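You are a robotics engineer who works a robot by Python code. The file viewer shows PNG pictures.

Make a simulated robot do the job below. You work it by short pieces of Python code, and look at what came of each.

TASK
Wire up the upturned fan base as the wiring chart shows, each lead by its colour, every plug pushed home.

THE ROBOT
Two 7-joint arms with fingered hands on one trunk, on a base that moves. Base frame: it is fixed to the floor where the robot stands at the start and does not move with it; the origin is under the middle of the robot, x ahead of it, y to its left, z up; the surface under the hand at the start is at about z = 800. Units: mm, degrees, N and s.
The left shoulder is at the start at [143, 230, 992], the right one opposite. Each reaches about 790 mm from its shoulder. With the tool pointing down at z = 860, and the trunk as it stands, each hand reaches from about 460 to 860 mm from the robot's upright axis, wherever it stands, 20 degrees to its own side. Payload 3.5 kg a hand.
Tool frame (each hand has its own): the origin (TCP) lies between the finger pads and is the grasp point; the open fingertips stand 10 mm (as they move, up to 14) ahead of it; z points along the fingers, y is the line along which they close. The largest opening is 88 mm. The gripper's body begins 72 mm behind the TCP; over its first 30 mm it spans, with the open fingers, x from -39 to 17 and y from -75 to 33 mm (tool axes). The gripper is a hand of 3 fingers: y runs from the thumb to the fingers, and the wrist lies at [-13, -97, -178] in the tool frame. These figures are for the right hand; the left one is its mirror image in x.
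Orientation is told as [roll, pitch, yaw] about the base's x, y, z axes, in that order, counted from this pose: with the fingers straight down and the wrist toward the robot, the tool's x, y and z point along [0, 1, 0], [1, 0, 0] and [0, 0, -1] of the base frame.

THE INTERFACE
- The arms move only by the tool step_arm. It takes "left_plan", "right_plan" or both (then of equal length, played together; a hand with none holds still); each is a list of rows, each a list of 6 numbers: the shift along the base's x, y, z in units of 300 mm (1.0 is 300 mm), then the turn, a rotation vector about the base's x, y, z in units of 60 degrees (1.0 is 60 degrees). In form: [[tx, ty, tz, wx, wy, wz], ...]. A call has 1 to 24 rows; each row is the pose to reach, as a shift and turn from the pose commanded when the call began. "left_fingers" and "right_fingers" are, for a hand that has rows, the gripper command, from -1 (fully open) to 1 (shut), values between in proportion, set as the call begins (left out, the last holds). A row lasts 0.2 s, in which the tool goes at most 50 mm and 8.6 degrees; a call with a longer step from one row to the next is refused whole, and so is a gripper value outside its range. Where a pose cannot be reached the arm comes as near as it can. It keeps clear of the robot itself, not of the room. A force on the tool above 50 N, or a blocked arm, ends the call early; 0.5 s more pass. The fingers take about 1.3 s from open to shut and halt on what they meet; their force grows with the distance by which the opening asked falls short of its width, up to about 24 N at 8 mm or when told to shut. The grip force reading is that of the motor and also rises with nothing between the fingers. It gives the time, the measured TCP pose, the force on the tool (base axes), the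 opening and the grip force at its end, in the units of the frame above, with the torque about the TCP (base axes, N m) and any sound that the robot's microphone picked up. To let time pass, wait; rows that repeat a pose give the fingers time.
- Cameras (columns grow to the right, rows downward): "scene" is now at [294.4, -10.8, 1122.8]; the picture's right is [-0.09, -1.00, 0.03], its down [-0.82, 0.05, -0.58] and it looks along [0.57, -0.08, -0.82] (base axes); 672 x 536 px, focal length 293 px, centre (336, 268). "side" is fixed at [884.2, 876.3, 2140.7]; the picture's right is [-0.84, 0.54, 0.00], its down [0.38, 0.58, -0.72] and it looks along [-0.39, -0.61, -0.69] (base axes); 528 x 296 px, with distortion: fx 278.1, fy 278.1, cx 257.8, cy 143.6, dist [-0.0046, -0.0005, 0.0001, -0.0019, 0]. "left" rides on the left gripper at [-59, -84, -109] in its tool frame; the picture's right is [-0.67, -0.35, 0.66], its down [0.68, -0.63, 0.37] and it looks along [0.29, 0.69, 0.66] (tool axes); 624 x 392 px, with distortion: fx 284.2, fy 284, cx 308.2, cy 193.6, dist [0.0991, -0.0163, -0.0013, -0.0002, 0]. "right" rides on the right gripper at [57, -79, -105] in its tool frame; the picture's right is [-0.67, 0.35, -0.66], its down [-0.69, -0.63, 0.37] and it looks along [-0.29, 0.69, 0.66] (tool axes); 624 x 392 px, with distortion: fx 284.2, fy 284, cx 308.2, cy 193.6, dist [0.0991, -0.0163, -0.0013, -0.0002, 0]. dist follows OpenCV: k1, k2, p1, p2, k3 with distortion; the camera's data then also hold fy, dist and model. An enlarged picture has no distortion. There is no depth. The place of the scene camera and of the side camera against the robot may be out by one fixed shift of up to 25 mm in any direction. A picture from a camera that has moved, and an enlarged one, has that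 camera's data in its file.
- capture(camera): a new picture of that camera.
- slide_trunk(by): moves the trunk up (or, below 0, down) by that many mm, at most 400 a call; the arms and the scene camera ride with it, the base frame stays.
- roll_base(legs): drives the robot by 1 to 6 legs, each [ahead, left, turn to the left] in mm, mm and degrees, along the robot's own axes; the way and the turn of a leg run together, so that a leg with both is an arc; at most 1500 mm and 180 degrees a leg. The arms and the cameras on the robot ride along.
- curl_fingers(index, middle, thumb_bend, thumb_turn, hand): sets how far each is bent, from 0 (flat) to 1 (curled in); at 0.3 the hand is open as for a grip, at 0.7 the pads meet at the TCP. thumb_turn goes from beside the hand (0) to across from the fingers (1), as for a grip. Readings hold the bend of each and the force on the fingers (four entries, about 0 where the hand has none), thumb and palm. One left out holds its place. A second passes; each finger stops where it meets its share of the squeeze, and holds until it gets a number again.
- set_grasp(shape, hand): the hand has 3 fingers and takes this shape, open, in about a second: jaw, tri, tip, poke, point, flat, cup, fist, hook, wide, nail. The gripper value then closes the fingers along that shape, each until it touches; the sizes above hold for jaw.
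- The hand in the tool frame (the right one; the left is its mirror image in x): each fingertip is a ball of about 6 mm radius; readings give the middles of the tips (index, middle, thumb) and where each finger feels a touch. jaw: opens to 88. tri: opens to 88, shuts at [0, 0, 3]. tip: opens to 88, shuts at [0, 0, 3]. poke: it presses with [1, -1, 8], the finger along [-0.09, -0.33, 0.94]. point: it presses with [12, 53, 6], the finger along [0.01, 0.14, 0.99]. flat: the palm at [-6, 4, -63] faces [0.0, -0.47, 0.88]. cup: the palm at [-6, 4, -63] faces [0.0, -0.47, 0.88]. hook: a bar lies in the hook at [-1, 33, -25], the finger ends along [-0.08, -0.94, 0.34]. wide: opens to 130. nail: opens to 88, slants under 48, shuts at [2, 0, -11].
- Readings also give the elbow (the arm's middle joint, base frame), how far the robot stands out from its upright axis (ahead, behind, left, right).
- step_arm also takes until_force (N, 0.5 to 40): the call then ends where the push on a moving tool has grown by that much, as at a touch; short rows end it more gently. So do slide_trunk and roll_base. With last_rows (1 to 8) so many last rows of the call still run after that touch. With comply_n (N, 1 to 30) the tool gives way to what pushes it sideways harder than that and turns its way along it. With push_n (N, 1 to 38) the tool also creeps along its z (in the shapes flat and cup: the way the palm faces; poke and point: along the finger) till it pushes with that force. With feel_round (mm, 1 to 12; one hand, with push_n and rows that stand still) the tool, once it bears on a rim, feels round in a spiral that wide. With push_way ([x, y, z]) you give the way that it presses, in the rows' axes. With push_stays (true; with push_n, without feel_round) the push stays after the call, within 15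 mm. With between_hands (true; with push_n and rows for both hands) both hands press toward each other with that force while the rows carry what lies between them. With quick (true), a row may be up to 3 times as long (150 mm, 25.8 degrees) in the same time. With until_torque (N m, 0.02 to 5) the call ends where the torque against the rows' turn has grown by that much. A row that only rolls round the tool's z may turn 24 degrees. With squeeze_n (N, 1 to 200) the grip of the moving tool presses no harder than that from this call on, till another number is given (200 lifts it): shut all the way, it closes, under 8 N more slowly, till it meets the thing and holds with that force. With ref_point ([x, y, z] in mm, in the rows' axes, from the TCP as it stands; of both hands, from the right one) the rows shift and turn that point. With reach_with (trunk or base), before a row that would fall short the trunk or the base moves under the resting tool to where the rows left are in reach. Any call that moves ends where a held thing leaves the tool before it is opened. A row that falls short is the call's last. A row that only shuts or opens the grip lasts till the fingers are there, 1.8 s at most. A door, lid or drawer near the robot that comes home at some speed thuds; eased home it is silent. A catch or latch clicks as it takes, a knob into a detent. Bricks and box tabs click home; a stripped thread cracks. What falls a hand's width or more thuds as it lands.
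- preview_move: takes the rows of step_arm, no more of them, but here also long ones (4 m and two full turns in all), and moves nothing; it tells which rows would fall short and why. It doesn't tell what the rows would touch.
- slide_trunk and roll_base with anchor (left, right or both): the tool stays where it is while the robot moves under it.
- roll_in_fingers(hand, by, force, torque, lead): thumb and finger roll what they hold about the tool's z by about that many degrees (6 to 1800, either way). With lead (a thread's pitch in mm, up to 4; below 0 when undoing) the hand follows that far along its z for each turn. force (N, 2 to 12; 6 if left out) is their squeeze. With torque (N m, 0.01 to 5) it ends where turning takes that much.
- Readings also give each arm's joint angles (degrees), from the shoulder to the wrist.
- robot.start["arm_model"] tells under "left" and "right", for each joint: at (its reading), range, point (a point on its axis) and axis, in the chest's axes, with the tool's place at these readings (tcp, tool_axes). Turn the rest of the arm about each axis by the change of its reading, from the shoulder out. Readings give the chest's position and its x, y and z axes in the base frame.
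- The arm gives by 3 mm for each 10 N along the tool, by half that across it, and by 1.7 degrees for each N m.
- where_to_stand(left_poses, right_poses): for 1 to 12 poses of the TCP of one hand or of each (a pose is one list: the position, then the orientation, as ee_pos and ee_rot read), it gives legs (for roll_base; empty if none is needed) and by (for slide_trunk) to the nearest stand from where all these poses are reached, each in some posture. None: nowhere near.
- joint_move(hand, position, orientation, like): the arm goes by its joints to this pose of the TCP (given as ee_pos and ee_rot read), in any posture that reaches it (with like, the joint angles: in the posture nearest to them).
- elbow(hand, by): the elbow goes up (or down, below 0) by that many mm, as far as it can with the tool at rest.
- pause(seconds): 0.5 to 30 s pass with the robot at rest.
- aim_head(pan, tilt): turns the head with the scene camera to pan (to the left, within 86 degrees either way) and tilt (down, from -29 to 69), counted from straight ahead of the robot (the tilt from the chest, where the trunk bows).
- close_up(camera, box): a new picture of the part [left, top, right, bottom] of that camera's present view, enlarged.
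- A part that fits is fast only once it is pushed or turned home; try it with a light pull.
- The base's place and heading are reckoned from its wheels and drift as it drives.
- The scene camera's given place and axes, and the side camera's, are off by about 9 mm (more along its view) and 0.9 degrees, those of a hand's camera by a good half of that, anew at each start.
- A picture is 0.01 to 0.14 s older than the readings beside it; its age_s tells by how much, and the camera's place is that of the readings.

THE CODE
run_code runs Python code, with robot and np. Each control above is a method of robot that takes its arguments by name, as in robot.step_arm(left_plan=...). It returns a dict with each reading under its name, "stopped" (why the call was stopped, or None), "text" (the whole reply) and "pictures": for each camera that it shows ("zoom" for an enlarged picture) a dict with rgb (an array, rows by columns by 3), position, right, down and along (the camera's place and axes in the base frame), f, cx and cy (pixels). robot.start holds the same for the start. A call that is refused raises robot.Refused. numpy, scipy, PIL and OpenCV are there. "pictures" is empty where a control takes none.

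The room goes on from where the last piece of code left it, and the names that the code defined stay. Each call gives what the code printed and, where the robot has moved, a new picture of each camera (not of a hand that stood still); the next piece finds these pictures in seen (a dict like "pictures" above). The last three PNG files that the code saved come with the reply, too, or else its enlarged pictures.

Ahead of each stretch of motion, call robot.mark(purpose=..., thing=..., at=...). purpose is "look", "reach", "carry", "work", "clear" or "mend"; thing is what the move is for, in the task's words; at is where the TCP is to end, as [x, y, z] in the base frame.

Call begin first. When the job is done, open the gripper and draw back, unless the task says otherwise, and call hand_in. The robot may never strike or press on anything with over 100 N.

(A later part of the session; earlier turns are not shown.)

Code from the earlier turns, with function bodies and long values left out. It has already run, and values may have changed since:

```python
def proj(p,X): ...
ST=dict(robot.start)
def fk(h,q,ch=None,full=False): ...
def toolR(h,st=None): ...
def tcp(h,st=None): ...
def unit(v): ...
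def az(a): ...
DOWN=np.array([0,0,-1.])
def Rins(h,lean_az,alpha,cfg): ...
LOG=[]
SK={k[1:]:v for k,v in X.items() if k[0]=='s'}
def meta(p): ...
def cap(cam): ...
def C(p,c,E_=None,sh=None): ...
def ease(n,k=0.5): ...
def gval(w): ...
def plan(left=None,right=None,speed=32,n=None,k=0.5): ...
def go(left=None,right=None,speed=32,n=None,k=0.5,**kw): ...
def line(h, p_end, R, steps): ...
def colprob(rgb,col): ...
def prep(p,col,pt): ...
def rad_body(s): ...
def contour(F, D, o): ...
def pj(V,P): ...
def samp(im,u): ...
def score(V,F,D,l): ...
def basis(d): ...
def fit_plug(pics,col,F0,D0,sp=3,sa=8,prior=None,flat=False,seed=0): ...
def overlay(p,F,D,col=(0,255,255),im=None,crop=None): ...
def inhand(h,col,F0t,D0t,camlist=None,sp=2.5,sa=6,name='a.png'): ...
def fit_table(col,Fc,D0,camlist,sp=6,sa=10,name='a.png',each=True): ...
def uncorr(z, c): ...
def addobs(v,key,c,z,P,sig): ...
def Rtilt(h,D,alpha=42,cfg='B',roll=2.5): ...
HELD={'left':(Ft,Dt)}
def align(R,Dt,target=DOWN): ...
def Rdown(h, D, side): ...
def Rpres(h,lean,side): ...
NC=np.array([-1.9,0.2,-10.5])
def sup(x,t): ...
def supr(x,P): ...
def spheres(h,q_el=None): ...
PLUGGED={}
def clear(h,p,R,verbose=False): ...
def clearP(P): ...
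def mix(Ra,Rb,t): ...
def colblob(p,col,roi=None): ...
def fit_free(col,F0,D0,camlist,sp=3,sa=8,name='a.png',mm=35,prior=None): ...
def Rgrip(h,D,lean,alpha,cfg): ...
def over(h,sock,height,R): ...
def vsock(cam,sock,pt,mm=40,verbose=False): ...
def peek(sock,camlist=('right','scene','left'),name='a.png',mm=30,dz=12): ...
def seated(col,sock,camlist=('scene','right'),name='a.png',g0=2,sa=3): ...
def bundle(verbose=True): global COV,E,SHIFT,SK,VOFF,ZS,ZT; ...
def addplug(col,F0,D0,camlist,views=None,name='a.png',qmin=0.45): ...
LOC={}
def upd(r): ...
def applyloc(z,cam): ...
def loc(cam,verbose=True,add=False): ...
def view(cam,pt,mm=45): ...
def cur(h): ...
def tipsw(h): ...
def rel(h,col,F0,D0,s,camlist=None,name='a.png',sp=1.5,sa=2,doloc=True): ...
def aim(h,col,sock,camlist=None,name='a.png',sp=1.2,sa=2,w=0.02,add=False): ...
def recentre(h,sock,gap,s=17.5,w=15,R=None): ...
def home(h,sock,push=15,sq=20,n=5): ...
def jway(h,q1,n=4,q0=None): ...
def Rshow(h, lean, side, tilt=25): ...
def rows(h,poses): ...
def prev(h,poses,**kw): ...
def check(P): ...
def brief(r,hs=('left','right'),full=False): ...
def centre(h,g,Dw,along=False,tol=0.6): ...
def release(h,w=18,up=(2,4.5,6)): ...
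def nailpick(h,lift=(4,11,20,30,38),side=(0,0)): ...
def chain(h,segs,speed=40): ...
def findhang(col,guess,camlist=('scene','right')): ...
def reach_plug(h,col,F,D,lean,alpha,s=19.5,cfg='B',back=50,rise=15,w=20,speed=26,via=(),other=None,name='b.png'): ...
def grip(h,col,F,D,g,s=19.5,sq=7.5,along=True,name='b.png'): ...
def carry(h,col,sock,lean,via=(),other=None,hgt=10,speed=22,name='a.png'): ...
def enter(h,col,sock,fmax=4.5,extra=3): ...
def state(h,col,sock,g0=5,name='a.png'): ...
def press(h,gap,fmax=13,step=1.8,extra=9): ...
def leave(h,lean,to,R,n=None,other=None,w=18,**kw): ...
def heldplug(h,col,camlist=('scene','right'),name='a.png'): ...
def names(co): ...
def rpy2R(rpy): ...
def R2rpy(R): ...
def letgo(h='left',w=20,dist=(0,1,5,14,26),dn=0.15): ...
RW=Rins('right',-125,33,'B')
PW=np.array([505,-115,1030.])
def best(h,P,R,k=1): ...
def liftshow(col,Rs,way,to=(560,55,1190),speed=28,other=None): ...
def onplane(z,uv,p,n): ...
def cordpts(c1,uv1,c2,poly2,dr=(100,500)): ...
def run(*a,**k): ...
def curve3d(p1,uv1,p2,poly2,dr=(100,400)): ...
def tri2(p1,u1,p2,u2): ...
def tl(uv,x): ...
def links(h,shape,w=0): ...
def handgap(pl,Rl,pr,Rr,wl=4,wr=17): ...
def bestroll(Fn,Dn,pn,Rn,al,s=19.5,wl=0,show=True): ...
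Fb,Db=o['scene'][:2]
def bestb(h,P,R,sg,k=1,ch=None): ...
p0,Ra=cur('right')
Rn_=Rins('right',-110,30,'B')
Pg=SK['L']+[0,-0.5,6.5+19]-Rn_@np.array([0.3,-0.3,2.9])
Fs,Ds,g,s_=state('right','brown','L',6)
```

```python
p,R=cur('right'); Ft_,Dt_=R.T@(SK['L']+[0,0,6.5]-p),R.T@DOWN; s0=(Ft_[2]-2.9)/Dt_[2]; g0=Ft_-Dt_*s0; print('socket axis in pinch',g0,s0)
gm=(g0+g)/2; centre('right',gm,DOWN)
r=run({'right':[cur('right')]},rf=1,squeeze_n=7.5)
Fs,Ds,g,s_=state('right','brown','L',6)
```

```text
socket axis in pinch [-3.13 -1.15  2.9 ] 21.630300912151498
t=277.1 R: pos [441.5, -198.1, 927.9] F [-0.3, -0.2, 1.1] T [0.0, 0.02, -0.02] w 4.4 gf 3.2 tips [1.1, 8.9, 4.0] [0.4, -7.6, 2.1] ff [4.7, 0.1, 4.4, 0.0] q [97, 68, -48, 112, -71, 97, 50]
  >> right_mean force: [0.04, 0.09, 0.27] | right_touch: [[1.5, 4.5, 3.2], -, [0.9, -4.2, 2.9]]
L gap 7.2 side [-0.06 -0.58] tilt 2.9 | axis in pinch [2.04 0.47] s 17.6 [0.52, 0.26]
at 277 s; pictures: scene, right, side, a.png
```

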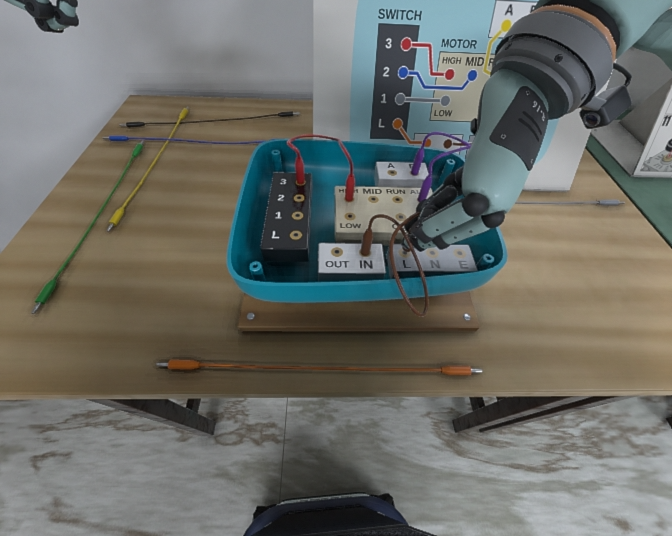

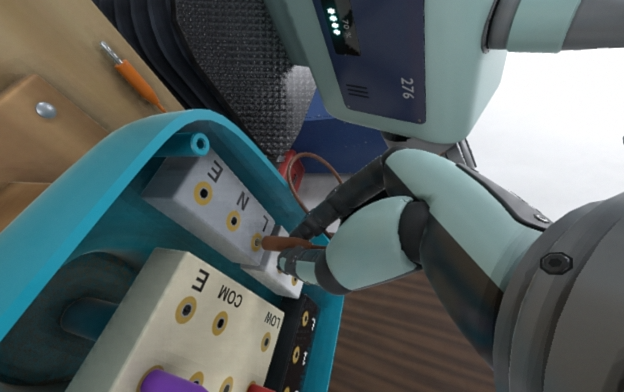

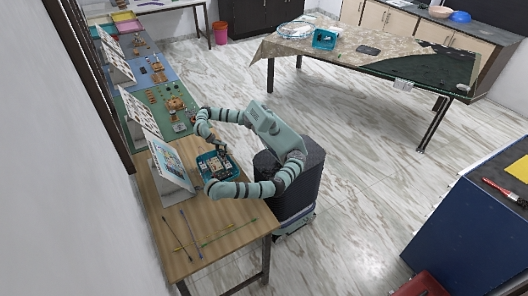

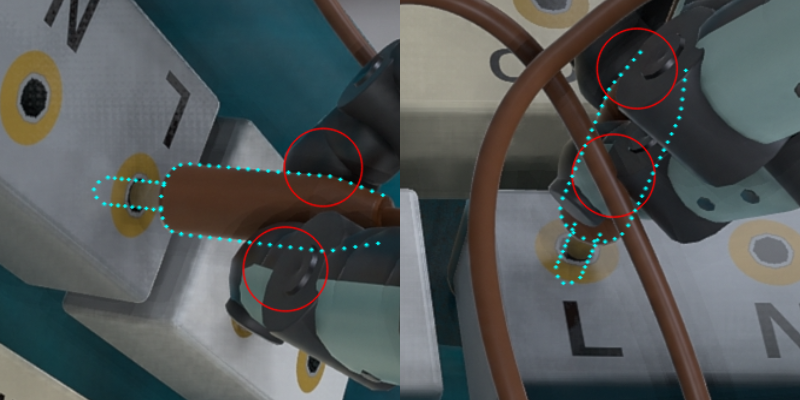

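```python
p0,Ra=cur('right')
r=run({'right':[(p0+[0,-0.3,-s],Ra) for s in(0.3,0.8,1.3)]},rf=1,squeeze_n=8.5)
print([ (x['time_s'],x['right_grip_force'],x['right_grip_width'],x['right_bend']) for x in LOG[-30:] if x['right_grip_force']>1])
```

```text
t=278.2 R: pos [441.4, -198.1, 927.6] F [-0.6, 0.7, 3.0] T [0.01, 0.0, 0.02] w 0.8 gf 7.3 tips [0.8, 8.2, 3.3] [-0.6, -8.0, 3.1] ff [6.7, 0.0, 5.8, 0.1] q [97, 68, -48, 112, -71, 97, 50]
  >> right_touch: [[1.6, 5.2, 4.9], -, [0.8, -4.9, 2.4]]
[(214.5, 7.9, 5.6, [0.67, 1.0, 0.68, 1.0]), (260.1, 3.6, 4.9, [0.68, 0.97, 0.67, 1.0]), (260.7, 3.2, 2.1, [0.66, 0.98, 0.68, 1.0]), (261.2, 3.1, 2.1, [0.66, 0.98, 0.68, 1.0]), (263.3, 2.9, 2.1, [0.66, 0.98, 0.68, 1.0]), (267.1, 3.4, 4.7, [0.68, 0.98, 0.67, 1.0]), (269.4, 2.7, 4.7, [0.68, 0.98, 0.67, 1.0]), (271.6, 5.1, 3.7, [0.68, 0.99, 0.68, 1.0]), (273.1, 6.1, 1.9, [0.7, 1.0, 0.69, 1.0]), (277.1, 3.2, 4.4, [0.66, 0.97, 0.68, 1.0]), (278.2, 7.3, 0.8, [0.66, 0.99, 0.7, 1.0])]
at 278 s; pictures: scene, right, side
```

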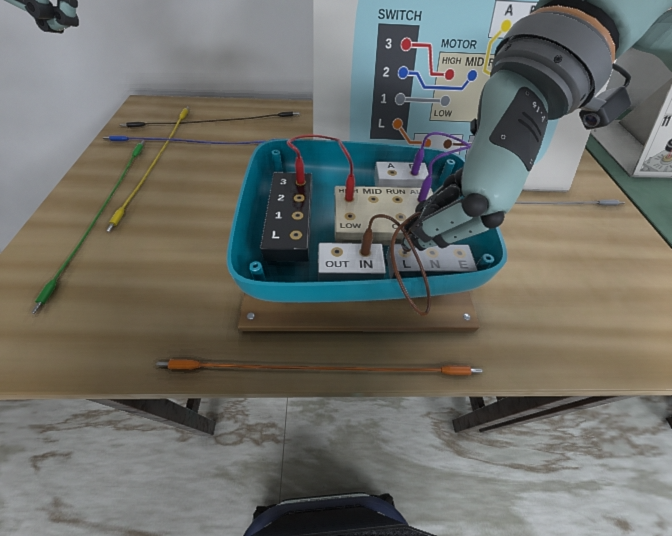

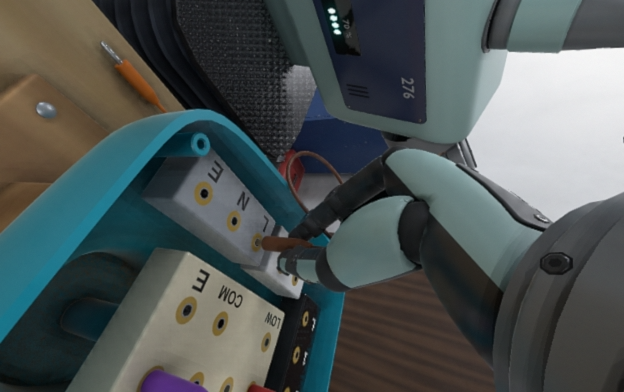

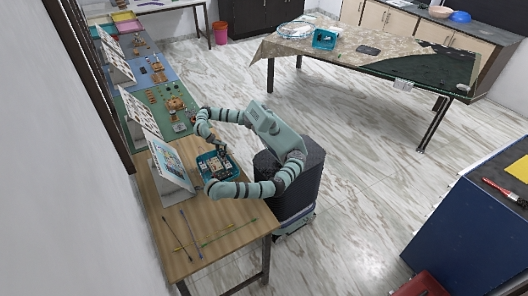

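```python
r=press('right',6.5,fmax=11,extra=7); Fs,Ds,g,s_=state('right','brown','L',1)
```

```text
t=279.9 R: pos [441.4, -196.4, 918.2] F [1.1, 2.1, 11.5] T [0.06, 0.02, -0.06] w 1.1 gf 8.2 tips [1.0, 6.7, 3.3] [-3.1, -8.0, 3.4] ff [10.4, 0.0, 10.1, 0.0] q [96, 68, -49, 113, -71, 96, 50]
  >> right_touch: [[1.6, 3.9, 2.9], -, [-1.0, -4.2, 2.0]] | heard: snap
L gap 0.2 side [-0.15  0.23] tilt 2.9 | axis in pinch [2.12 0.72] s 14.1 [0.47, 0.15]
at 280 s; pictures: scene, right, side, a.png
```

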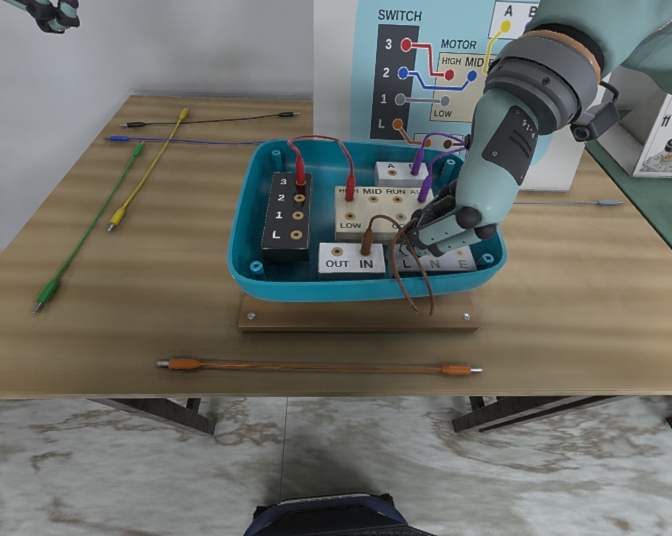

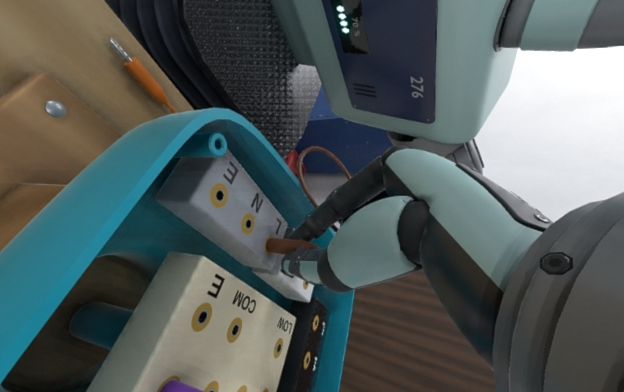

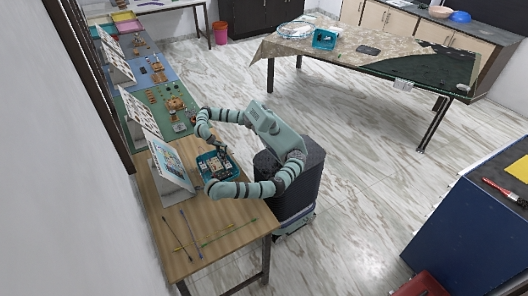

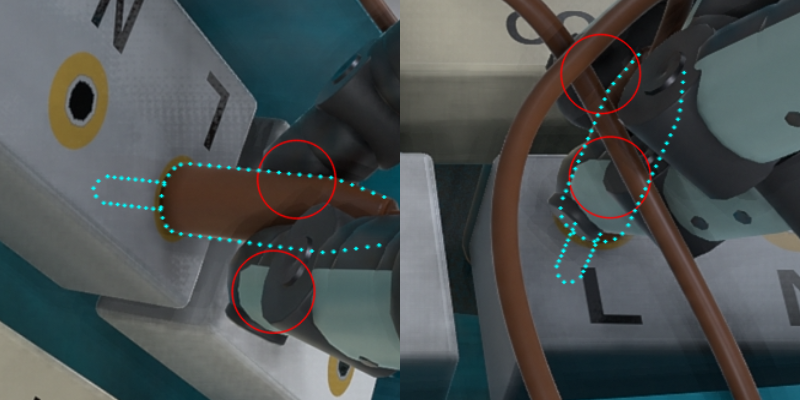

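```python
PLUGGED['L']='brown'
robot.mark(purpose='clear',thing='brown lead',at=[float(v) for v in PW])
release('right',17); HELD.pop('right',None); p0,Ra=cur('right')
r=run(plan(right=[(p0+az(-100)*22+[0,0,18],Ra),(p0+[20,-15,85],mix(Ra,RW,0.5)),(PW,RW)],speed=24,k=0.8),quiet=True,rf=gval(20))
seated('brown','L',('scene','right'),g0=0.5)
for t_ in(167,219.3):
    r_=min(LOG,key=lambda x:abs(x['time_s']-t_)); print(r_['time_s'],handgap(tcp('left',r_),toolR('left',r_),tcp('right',r_),toolR('right',r_),6,r_['right_grip_width']))
```

```text
L front - socket [-0.12  0.03  0.46] dir [-0.02  0.01 -1.  ] tilt 1.2 [0.34, 0.31]
167.4 4.0559936554750715
219.3 0.4707618059091372
at 283 s; pictures: scene, right, side, a.png
```

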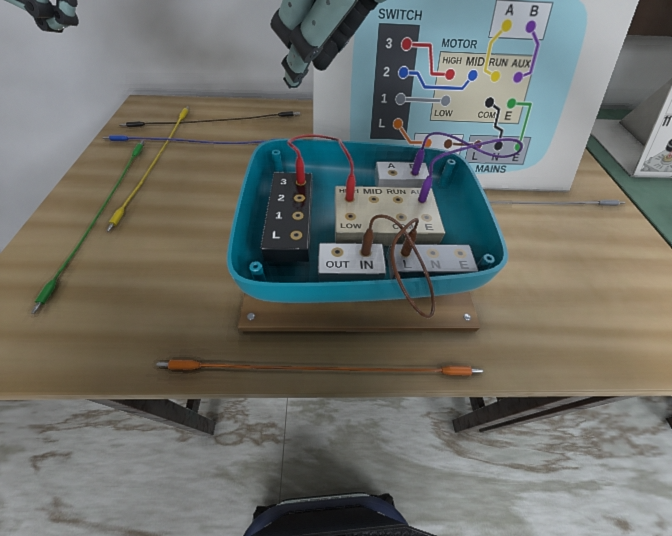

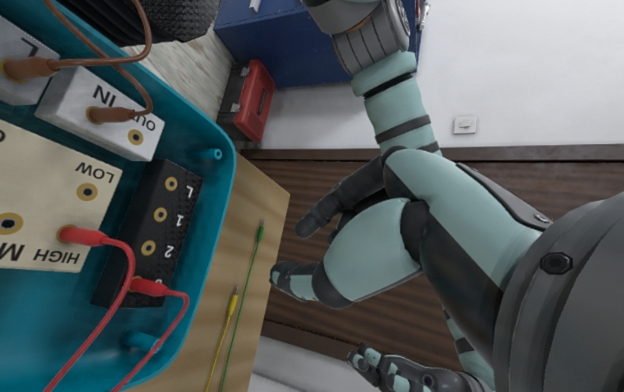

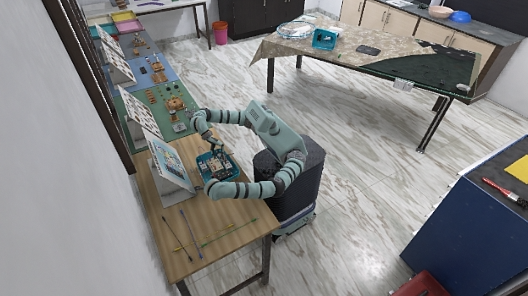

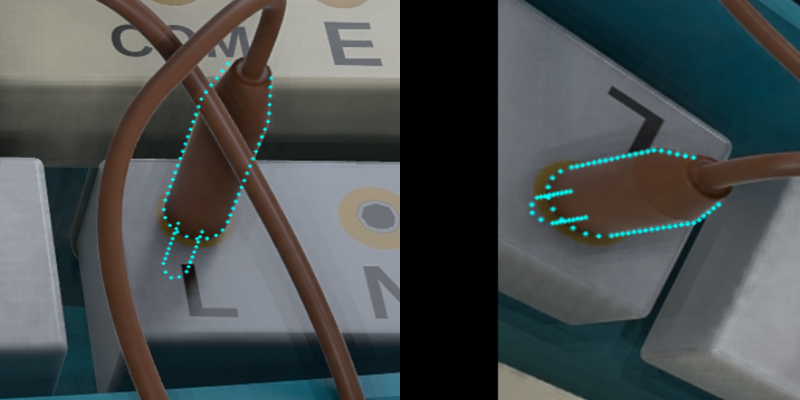

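```python
Rd=Rdown('left',Db,1); Ph=Fb-5*Db-Rd@NC; Ph[2]=850
q1=np.array(bestb('left',Ph,Rd,-1)[0][0],float); print(q1)
for p,R in jway('left',q1,10): print(p,np.round(R[:,2],2),clear('left',p,R))
print(fk('left',ST['left_joint angles'])[0],tcp('left'))
```

```text
[ 94.  49. -33.  38.  81. -80.  24.]
[ 634.03   31.92 1067.11] [-0.2  -0.97 -0.12] (184.6, 'rim', 'finger')
[ 679.84    7.59 1102.36] [-0.01 -0.99  0.14] (189.7, 'rim', 'finger')
[ 730.57    7.17 1152.38] [ 0.23 -0.86  0.46] (182.2, 'chart', 'finger')
[ 784.11   42.02 1196.23] [ 0.49 -0.54  0.68] (188.8, 'chart', 'finger')
[ 835.52  107.4  1209.55] [ 0.72 -0.1   0.69] (226.5, 'chart', 'finger')
[ 876.1   183.69 1177.28] [0.86 0.31 0.42] (251.4, 'table', 'cam')
[ 895.88  246.   1102.06] [ 0.84  0.54 -0.05] (199.5, 'table', 'cam')
[ 888.07  276.33 1003.28] [ 0.66  0.52 -0.54] (158.7, 'table', 'cam')
[852.64 271.72 907.53] [ 0.35  0.3  -0.89] (118.0, 'table', 'thumb')
[796.79 243.96 836.14] [-0.01 -0.01 -1.  ] (65.4, 'table', 'thumb')
[ 595.48   60.47 1054.8 ] [ 598.8   59.8 1051. ]
at 283 s; pictures: none, as the robot has not moved
```

```python
Ph[2]=845
robot.mark(purpose='reach',thing='blue lead',at=[float(Ph[0]),float(Ph[1]),796.])
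r=upd(robot.joint_move(hand='left',position=[float(v) for v in Ph],orientation=[float(v) for v in R2rpy(Rd)],like=[float(v) for v in q1])); brief(r,['left'])
o=fit_table('blue',Fb,Db,['left','scene'],sp=3,sa=5)
```

```text
t=288.5 L: pos [796.2, 237.5, 845.9] F [-0.6, 0.5, 0.8] T [-0.02, 0.01, 0.0] w 20.9 gf 0.0 tips [-2.4, 15.6, -11.6] [-1.7, -17.5, -10.2] ff [0.0, 0.0, 0.0, 0.0] q [93, 50, -33, 43, 81, -82, 28]
blue left [796.78 241.35 804.49] az 87.6 [1.07]
blue scene [796.73 240.17 804.49] az 88.5 [0.91]
at 289 s; pictures: scene, left, side, a.png
```

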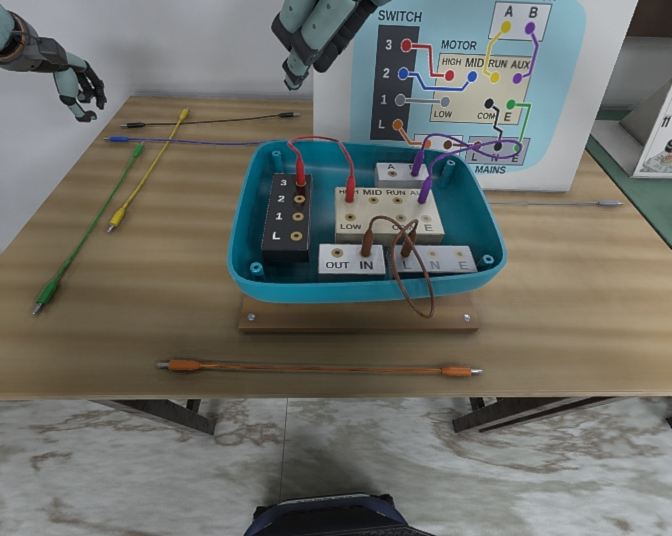

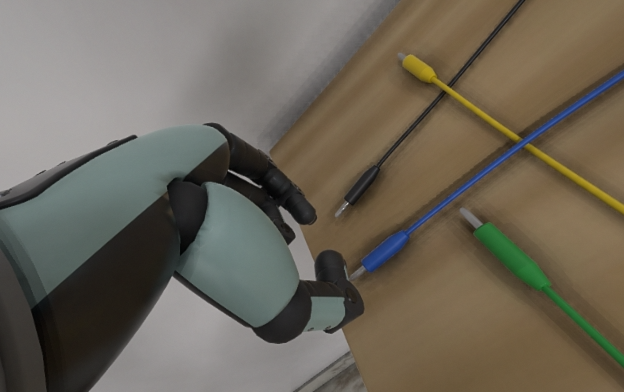

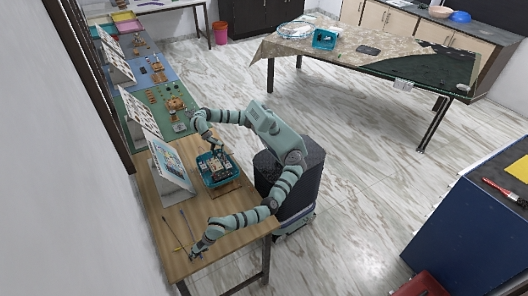

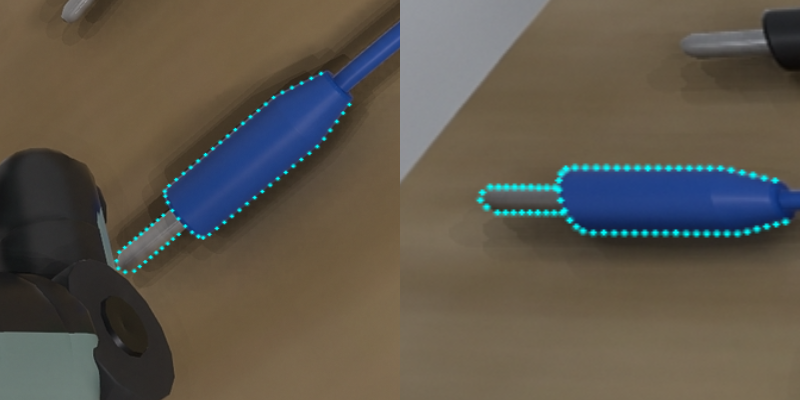

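```python
def descend(col,F,D,side,s=5,Rd=None,other=None):
    Rd=Rdown('left',D,side) if Rd is None else Rd; Pt=F-s*D-Rd@NC; Pt[2]=796.5
    kw={'left':[(Pt+[0,0,14],Rd),(Pt,Rd)]}; kw.update(other or {})
    r=run(plan(**kw,speed=16,k=0.8),quiet=True)
    o=fit_table(col,F,D,['left'],sp=1.5,sa=3,name='b.png'); p,R=cur('left'); g=R.T@(o['left'][0]-s*o['left'][1]-p); print('grip pt in tool',g,'tips',ST['left_fingertips'],ST['left_ee_pos']); return g
def nailpick(h,g=None,lift=(4,11,20,30,38),side=(0,0),sq=10):
    p0,Ra=cur(h); d=np.zeros(3)
    if g is not None:
        e=np.array([g[0]+2.2,g[1]+0.8,0]); 
        if abs(e[0])>0.9 or abs(e[1])>1.8: d=Ra@e; d[2]=0; print('shift',d)
    r=run({h:[(p0+d,Ra)]*2},push_n=4,push_way=[0,0,-1],quiet=True); brief(r,[h])
    r=run({h:[cur(h)]*3},**{h[0]+'f':1},squeeze_n=6,push_n=4,push_way=[0,0,-1])
    p0,Ra=cur(h)
    return run({h:[(p0+[side[0]*s/lift[-1],side[1]*s/lift[-1],s],Ra) for s in lift]},**{h[0]+'f':1},squeeze_n=sq)
F,D=np.array([796.8,241.0,804.5]),az(88); g=descend('blue',F,D,1)
```

```text
blue left [797.15 239.33 804.5 ] az 87.9 [0.97]
grip pt in tool [-3.22  1.57 -8.5 ] tips [[-2.4, 15.6, -11.6], [7.3, -2.8, -39.4], [-1.7, -17.5, -10.2]] [795.5, 237.6, 796.0]
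at 290 s; pictures: scene, left, side, b.png
```

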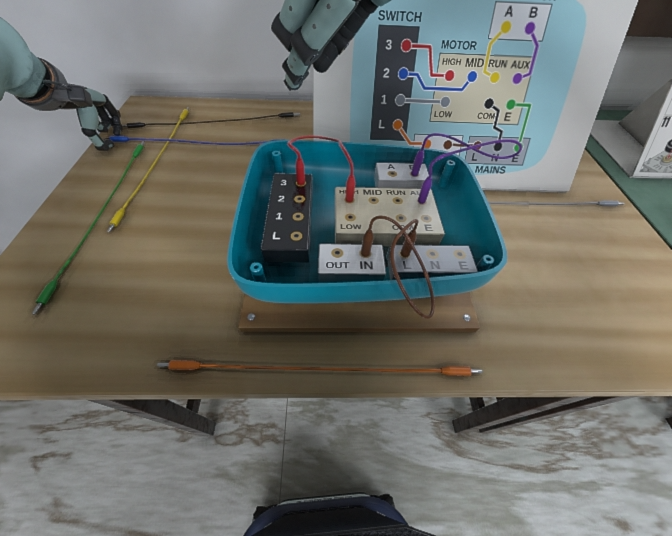

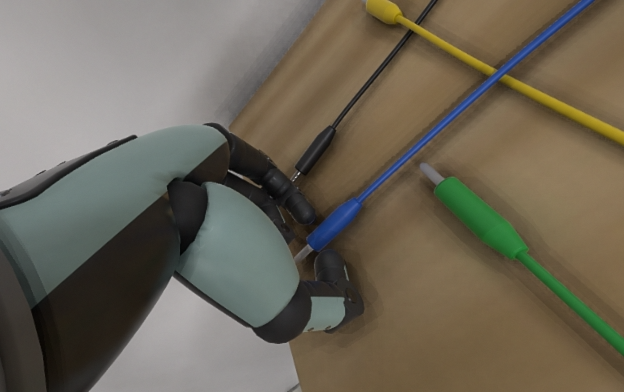

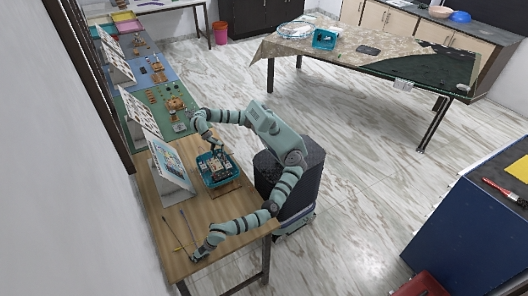

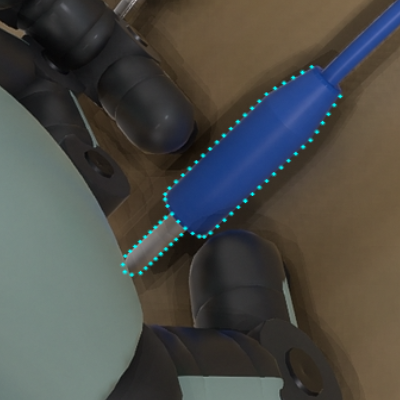

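```python
robot.mark(purpose='carry',thing='blue lead',at=[560.,55.,1190.])
r=nailpick('left',g,side=(-4,-3))
Ft,Dt=inhand('left','blue',np.array([2.8,-1.5,-8.5]),np.array([1,0,0.]),['left','scene'],sp=2,sa=8); HELD['left']=(Ft,Dt)
```

```text
shift [ 2.34 -1.1   0.  ]
t=290.6 L: pos [798.8, 235.7, 794.6] F [-0.1, 0.1, 4.1] T [0.03, 0.04, -0.03] w 21.1 gf 0.1 tips [-2.4, 15.6, -11.6] [-2.5, -16.1, -10.9] ff [2.1, 0.1, 2.2, 0.0] q [89, 48, -33, 42, 78, -76, 25]
  >> left_touch: [[-5.0, 12.6, -4.3], -, [0.2, -14.1, -4.1]]
t=291.7 L: pos [799.6, 236.4, 794.6] F [0.9, -0.2, 3.1] T [-0.03, 0.0, 0.04] w 6.0 gf 5.7 tips [-2.9, 6.4, -10.8] [-2.1, -10.9, -11.6] ff [4.0, 0.0, 2.6, 0.0] q [89, 48, -33, 42, 78, -76, 25]
  >> left_mean force: [1.01, 0.03, 4.63] | left_touch: [[-4.1, 4.6, -7.2], -, [-1.2, -5.7, -9.5]]
t=293.1 L: pos [793.8, 234.4, 832.7] F [0.0, -0.8, 0.6] T [-0.02, -0.03, -0.02] w 4.1 gf 10.1 tips [-2.9, 5.6, -10.8] [-1.8, -10.1, -11.5] ff [7.8, 0.1, 7.1, 0.0] q [91, 50, -32, 45, 80, -82, 28]
  >> left_touch: [[-2.4, 2.4, -9.7], -, [-1.7, -6.0, -10.7]]
in hand: front [ 2.33  0.73 -7.9 ] dir [ 1.    0.05 -0.02] alpha 91.4 q [0.7, 0.48] | world tip [795.76 250.65 840.93] dir [0.08 1.   0.02]
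at 293 s; pictures: scene, left, side, a.png
```

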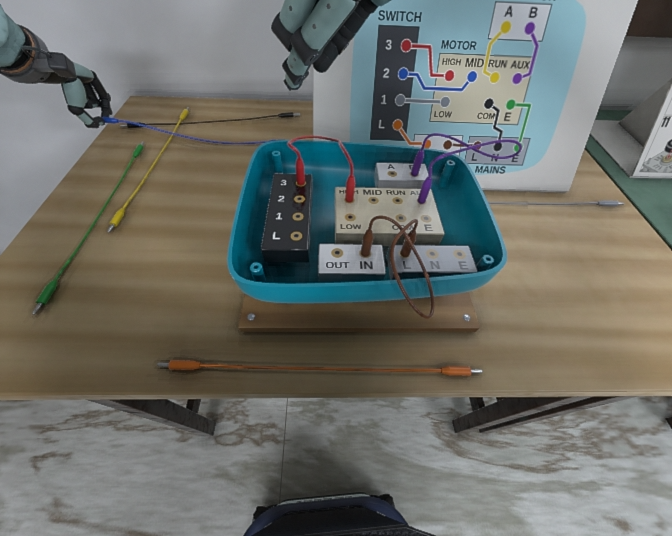

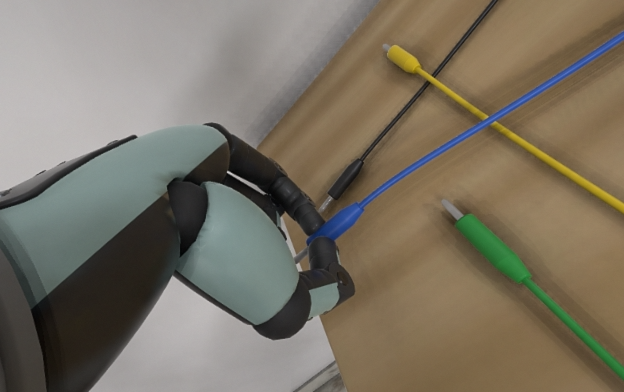

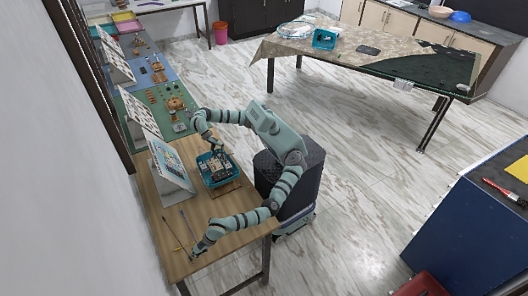

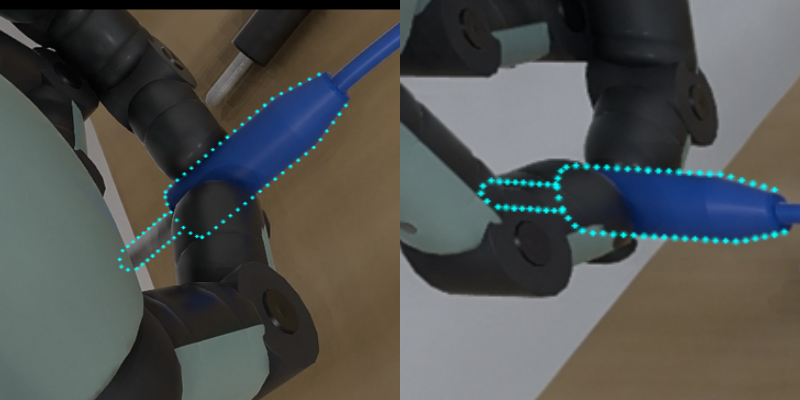

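```python
Rs=Rshow('left',93,1,15)
r=liftshow('blue',Rs,[((770,190,890),0.25),((725,135,985),0.65),((660,90,1105),1.0)])
hp=findhang('blue',np.array([560,27,983.])); print(hp)
```

```text
t=298.0 L: pos [560.2, 53.7, 1189.7] F [0.6, 0.4, 0.2] T [0.03, -0.02, 0.03] w 2.9 gf 9.7 tips [-2.9, 5.6, -10.8] [-1.8, -10.1, -11.5] ff [7.4, 0.1, 7.2, 0.1] q [87, 74, -8, 104, 119, -74, 107]
  >> left_touch: [[-2.0, 2.0, -9.3], -, [-2.0, -6.5, -9.6]]
  scene expected [148.85  99.06] found [112.4  103.06]
  right expected [303.23 310.04] found [290.4  317.08]
(array([579.11,  69.09, 961.45]), [np.float64(8.93604532597296), np.float64(8.936045325972845)])
at 299 s; pictures: scene, left, side
```

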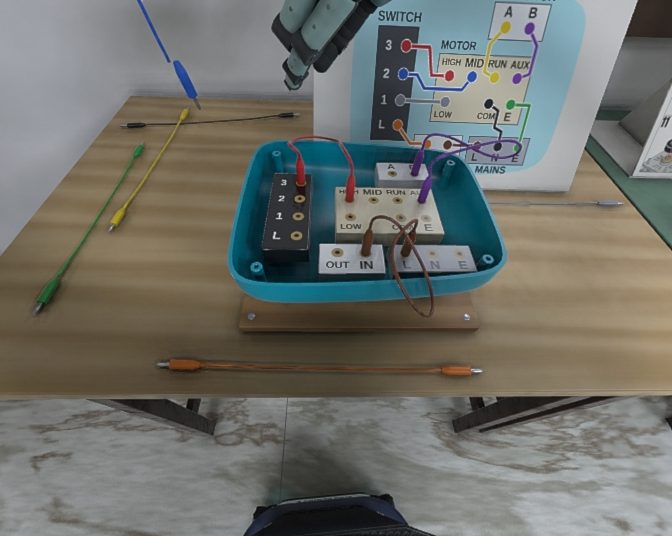

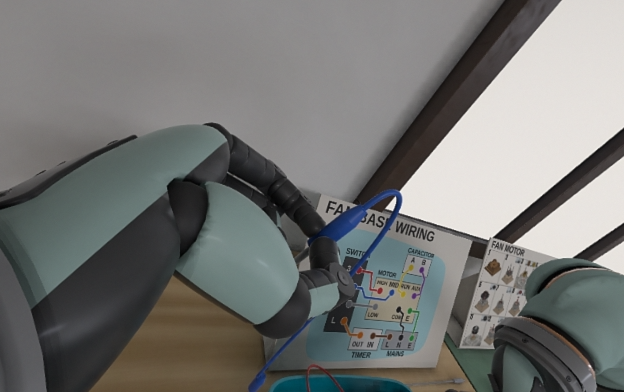

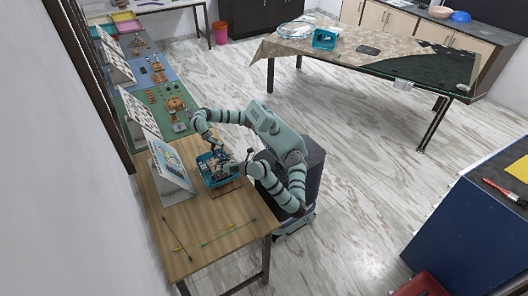

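```python
import time
def settle(col,guess,cam='scene',nmax=8):
    us=[]
    for i in range(nmax):
        u_=[]
        for j in range(3):
            p=C(cap(cam),cam); u=proj(p,guess)[0]; m=75
            u_.append(colblob(p,col,[max(0,int(u[0])-m),max(0,int(u[1])-m),int(u[0])+m,int(u[1])+m])); time.sleep(0.12)
        sp_=np.ptp(np.array(u_),axis=0); print(np.round(u_[-1]),sp_)
        if sp_.max()<0.7: return True
        upd(robot.pause(seconds=1.0))
    return False
settle('blue',np.array([560,27,983.]))
hp=findhang('blue',np.array([560,27,983.])); print(hp)
```

```text
[162.  91.] [5.84 4.94]
[159.  94.] [0.18 0.38]
  scene expected [148.89  99.02] found [158.44  93.53]
  right expected [303.2  310.04] found [299.94 317.82]
(array([566.39,  19.74, 984.19]), [np.float64(0.47908001391659466), np.float64(0.47908001391640664)])
at 305 s; pictures: scene, side
```

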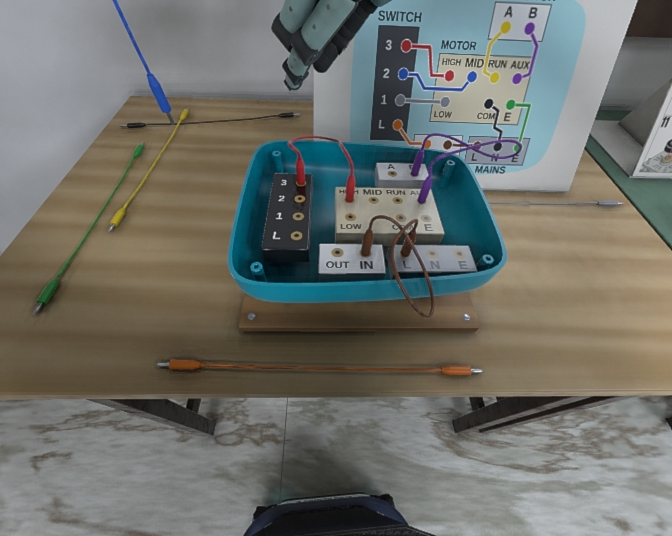

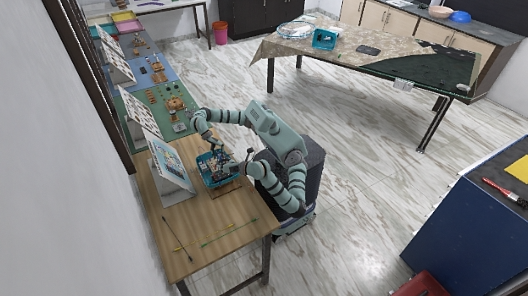

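```python
for c in('scene','right'): loc(c,False)
F,D=fit_free('blue',hp[0]+[0,0,-12],DOWN,['scene','right'],sp=4,sa=6)
F,D,g=reach_plug('right','blue',F,D,-125,33)
```

```text
blue front [566.62  19.28 970.02] dir [ 0.03 -0.03 -1.  ] tilt 2.4 [1.09, 1.13]
t=307.5 R: pos [564.5, 16.8, 993.2] F [0.0, 1.1, 0.0] T [0.01, 0.01, -0.01] w 20.3 gf 0.1 tips [0.6, 15.7, 2.7] [0.5, -17.9, 1.7] ff [0.0, 0.0, 0.0, 0.1] q [122, 30, -60, 64, -81, 90, 61]
  >> left_touch: [[-5.6, 1.2, -8.0], -, [-3.3, -6.8, -7.9]]
 loc right no sockets
 loc scene 11 sockets: shift [-0.05  0.06  0.03] turn [-0.01  0.    0.01]
grip point in tool [-1.32  5.68  2.31] dir [ 0.54 -0.03  0.84] q [1.0, 0.88] world front [562.46  21.15 972.28] dir [ 0.06 -0.04 -1.  ]
at 308 s; pictures: scene, right, side, a.png, b.png
```

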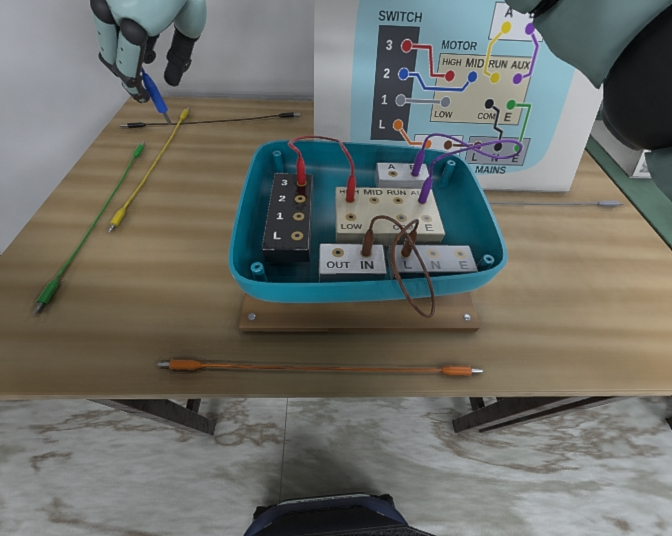

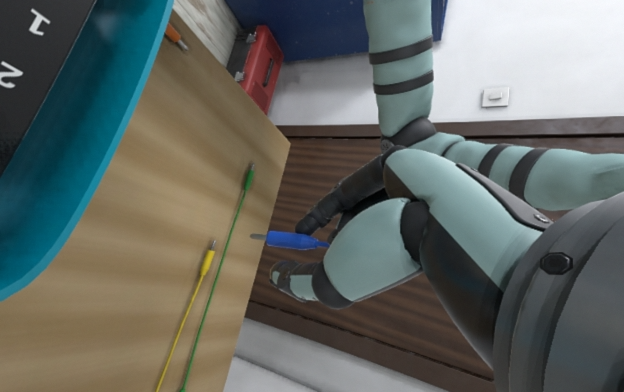

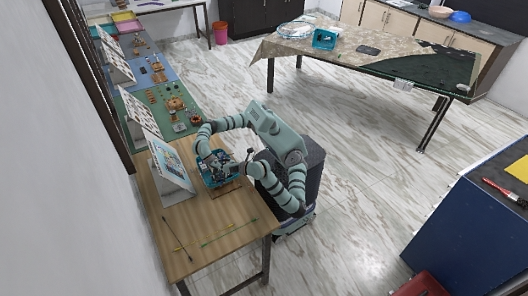

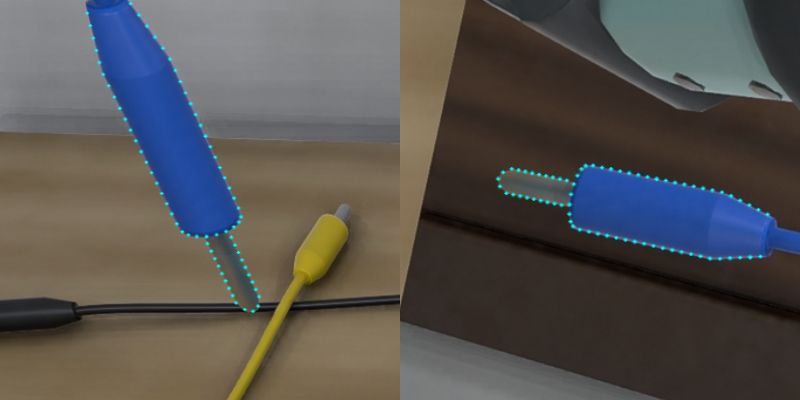

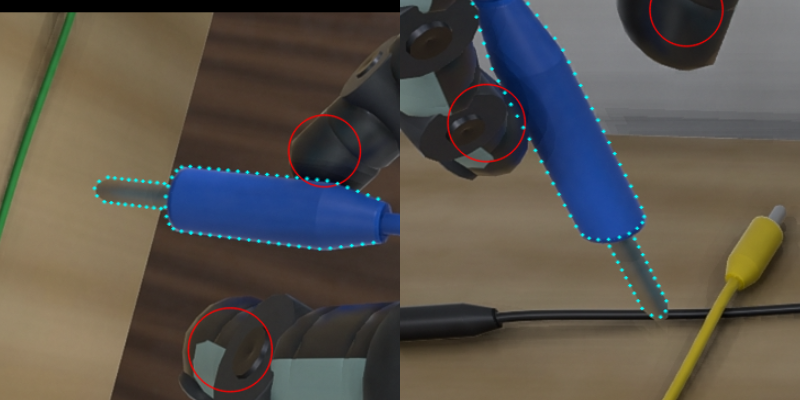

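```python
F,D,g=rel('right','blue',F,D,19.5,name='b.png',sp=2,sa=3)
Ft,Dt=inhand('left','blue',*HELD['left'],['left'],sp=1,sa=6); print(ST['left_ee_pos'],ST['left_fingertips'],ST['left_finger forces'])
```

```text
loc right no sockets
grip point in tool [-1.32  5.68  2.33] dir [ 0.54 -0.03  0.84] q [0.99, 0.89] world front [562.48  21.16 972.27] dir [ 0.06 -0.04 -1.  ]
in hand: front [ 2.67  2.71 -5.82] dir [ 0.9   0.44 -0.05] alpha 93.4 q [0.59] | world tip [ 568.38   64.55 1176.5 ] dir [ 0.42  0.3  -0.86]
[560.1, 53.9, 1189.6] [[-9.3, 3.7, -12.2], [6.8, -1.8, -48.9], [-1.6, -10.4, -10.8]] [7.9, 0.0, 0.0, 0.1, 8.7, 0.0]
at 308 s; pictures: b.png, a.png
```

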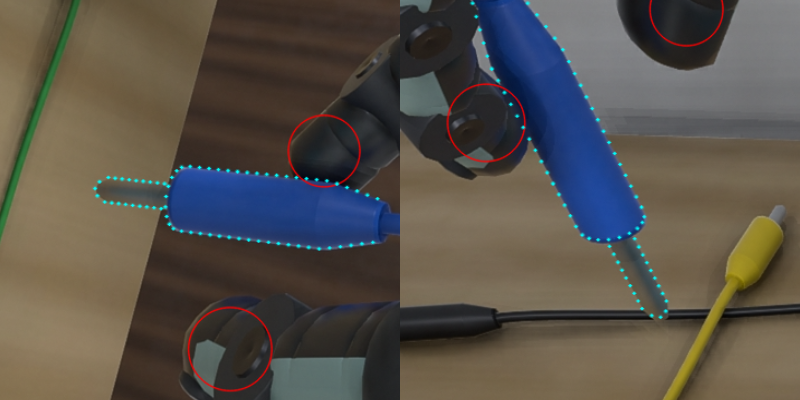

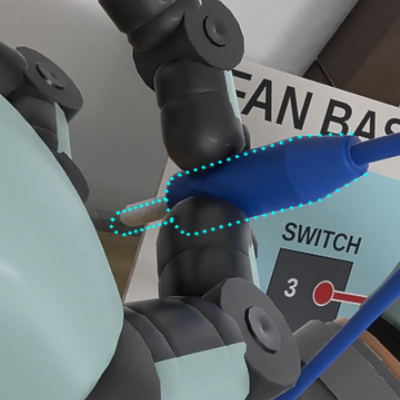

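```python
p0,Ra=cur('right'); d=Ra@(g-np.array([0.2,-0.6,2.9])); d=d-D*(d@D)
r=run({'right':[(p0+d*0.6,Ra),(p0+d,Ra)],'left':[cur('left')]*2},squeeze_n=6,lf=1)
F,D,g=rel('right','blue',F,D,19.5,name='b.png',sp=2,sa=3)
```

```text
t=309.0 R: pos [560.0, 21.8, 992.6] F [0.7, 0.3, 0.3] T [0.02, 0.01, -0.03] w 20.3 gf 0.1 tips [0.6, 15.7, 2.7] [0.5, -17.9, 1.7] ff [0.1, 0.0, 0.1, 0.0] q [122, 30, -60, 65, -81, 89, 63]
 L: pos [560.2, 54.0, 1189.6] F [0.2, 0.1, 0.2] T [0.01, 0.0, -0.03] w 1.9 gf 6.8 tips [-3.3, 4.5, -10.8] [-4.1, -10.1, -11.0] ff [6.7, 0.0, 7.1, 0.0] q [87, 74, -8, 104, 119, -74, 107]
  >> left_touch: [[-3.6, 2.4, -7.0], -, [-2.4, -6.3, -7.6]]
 loc right no sockets
 loc scene 11 sockets: shift [-0.07  0.08  0.04] turn [-0.01  0.01  0.02]
grip point in tool [2.24 0.8  5.42] dir [0.55 0.03 0.84] q [1.01, 1.04] world front [560.29  22.73 967.31] dir [ 0.01 -0.01 -1.  ]
at 310 s; pictures: scene, right, side, b.png
```

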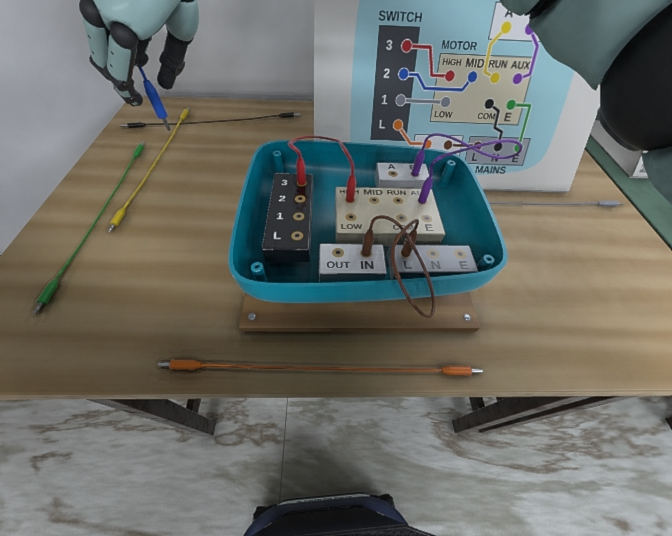

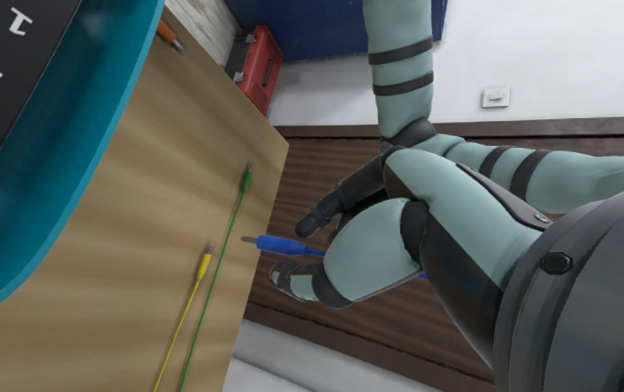

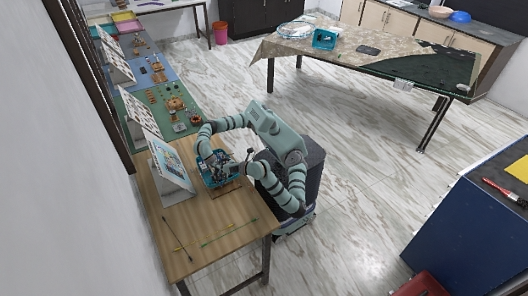

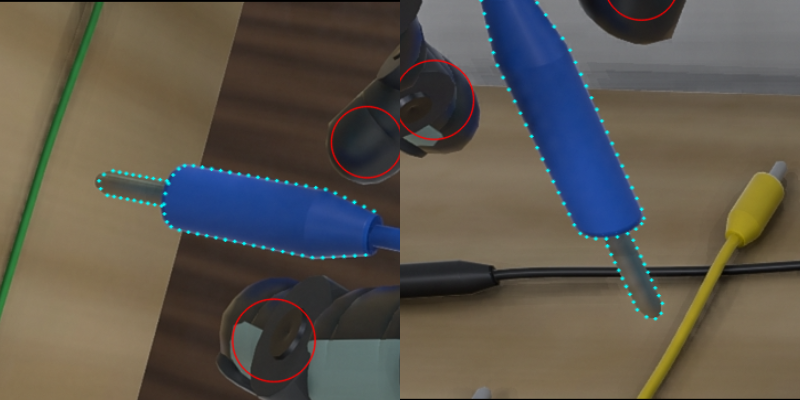

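```python
Ft,Dt=inhand('left','blue',np.array([2.3,0.7,-7.]),unit([1,0.05,-0.2]),['left'],sp=1,sa=10); HELD['left']=(Ft,Dt)
F1=F.copy(); F,D,g=rel('right','blue',F,D,19.5,name='b.png',sp=2,sa=3)
if np.linalg.norm(F-F1)<1: F,D,g=grip('right','blue',F,D,g)
```

```text
in hand: front [ 4.32  0.99 -4.39] dir [1.   0.05 0.02] alpha 89.1 q [0.7] | world tip [ 561.32   62.75 1172.94] dir [ 0.03  0.24 -0.97]
 loc right no sockets
grip point in tool [2.24 0.8  5.43] dir [0.55 0.03 0.84] q [1.0, 1.04] world front [560.29  22.73 967.3 ] dir [ 0.01 -0.01 -1.  ]
t=312.7 R: pos [559.3, 23.7, 989.6] F [0.4, 0.7, 0.0] T [0.0, 0.0, 0.0] w 5.1 gf 7.3 tips [1.8, 6.9, 4.0] [0.4, -9.1, 1.7] ff [6.8, 0.0, 6.8, 0.1] q [121, 30, -60, 66, -81, 89, 63]
  >> left_touch: [[-2.9, 2.5, -8.1], -, [-1.8, -5.7, -8.0]] | right_mean force: [0.01, 0.01, 0.02] | right_touch: [[1.4, 3.3, 2.9], -, [1.1, -5.2, 1.5]]
 loc right no sockets
 loc scene 11 sockets: shift [-0.07  0.08  0.04] turn [-0.01  0.    0.02]
grip point in tool [ 3.03 -0.26  2.41] dir [ 0.55 -0.13  0.82] q [0.87, 0.87] world front [561.64  20.26 966.76] dir [ 0.14 -0.11 -0.98]
axis at z=2.9: [ 3.36 -0.34  2.9 ] s = 18.9
at 313 s; pictures: scene, right, side, a.png, b.png
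```

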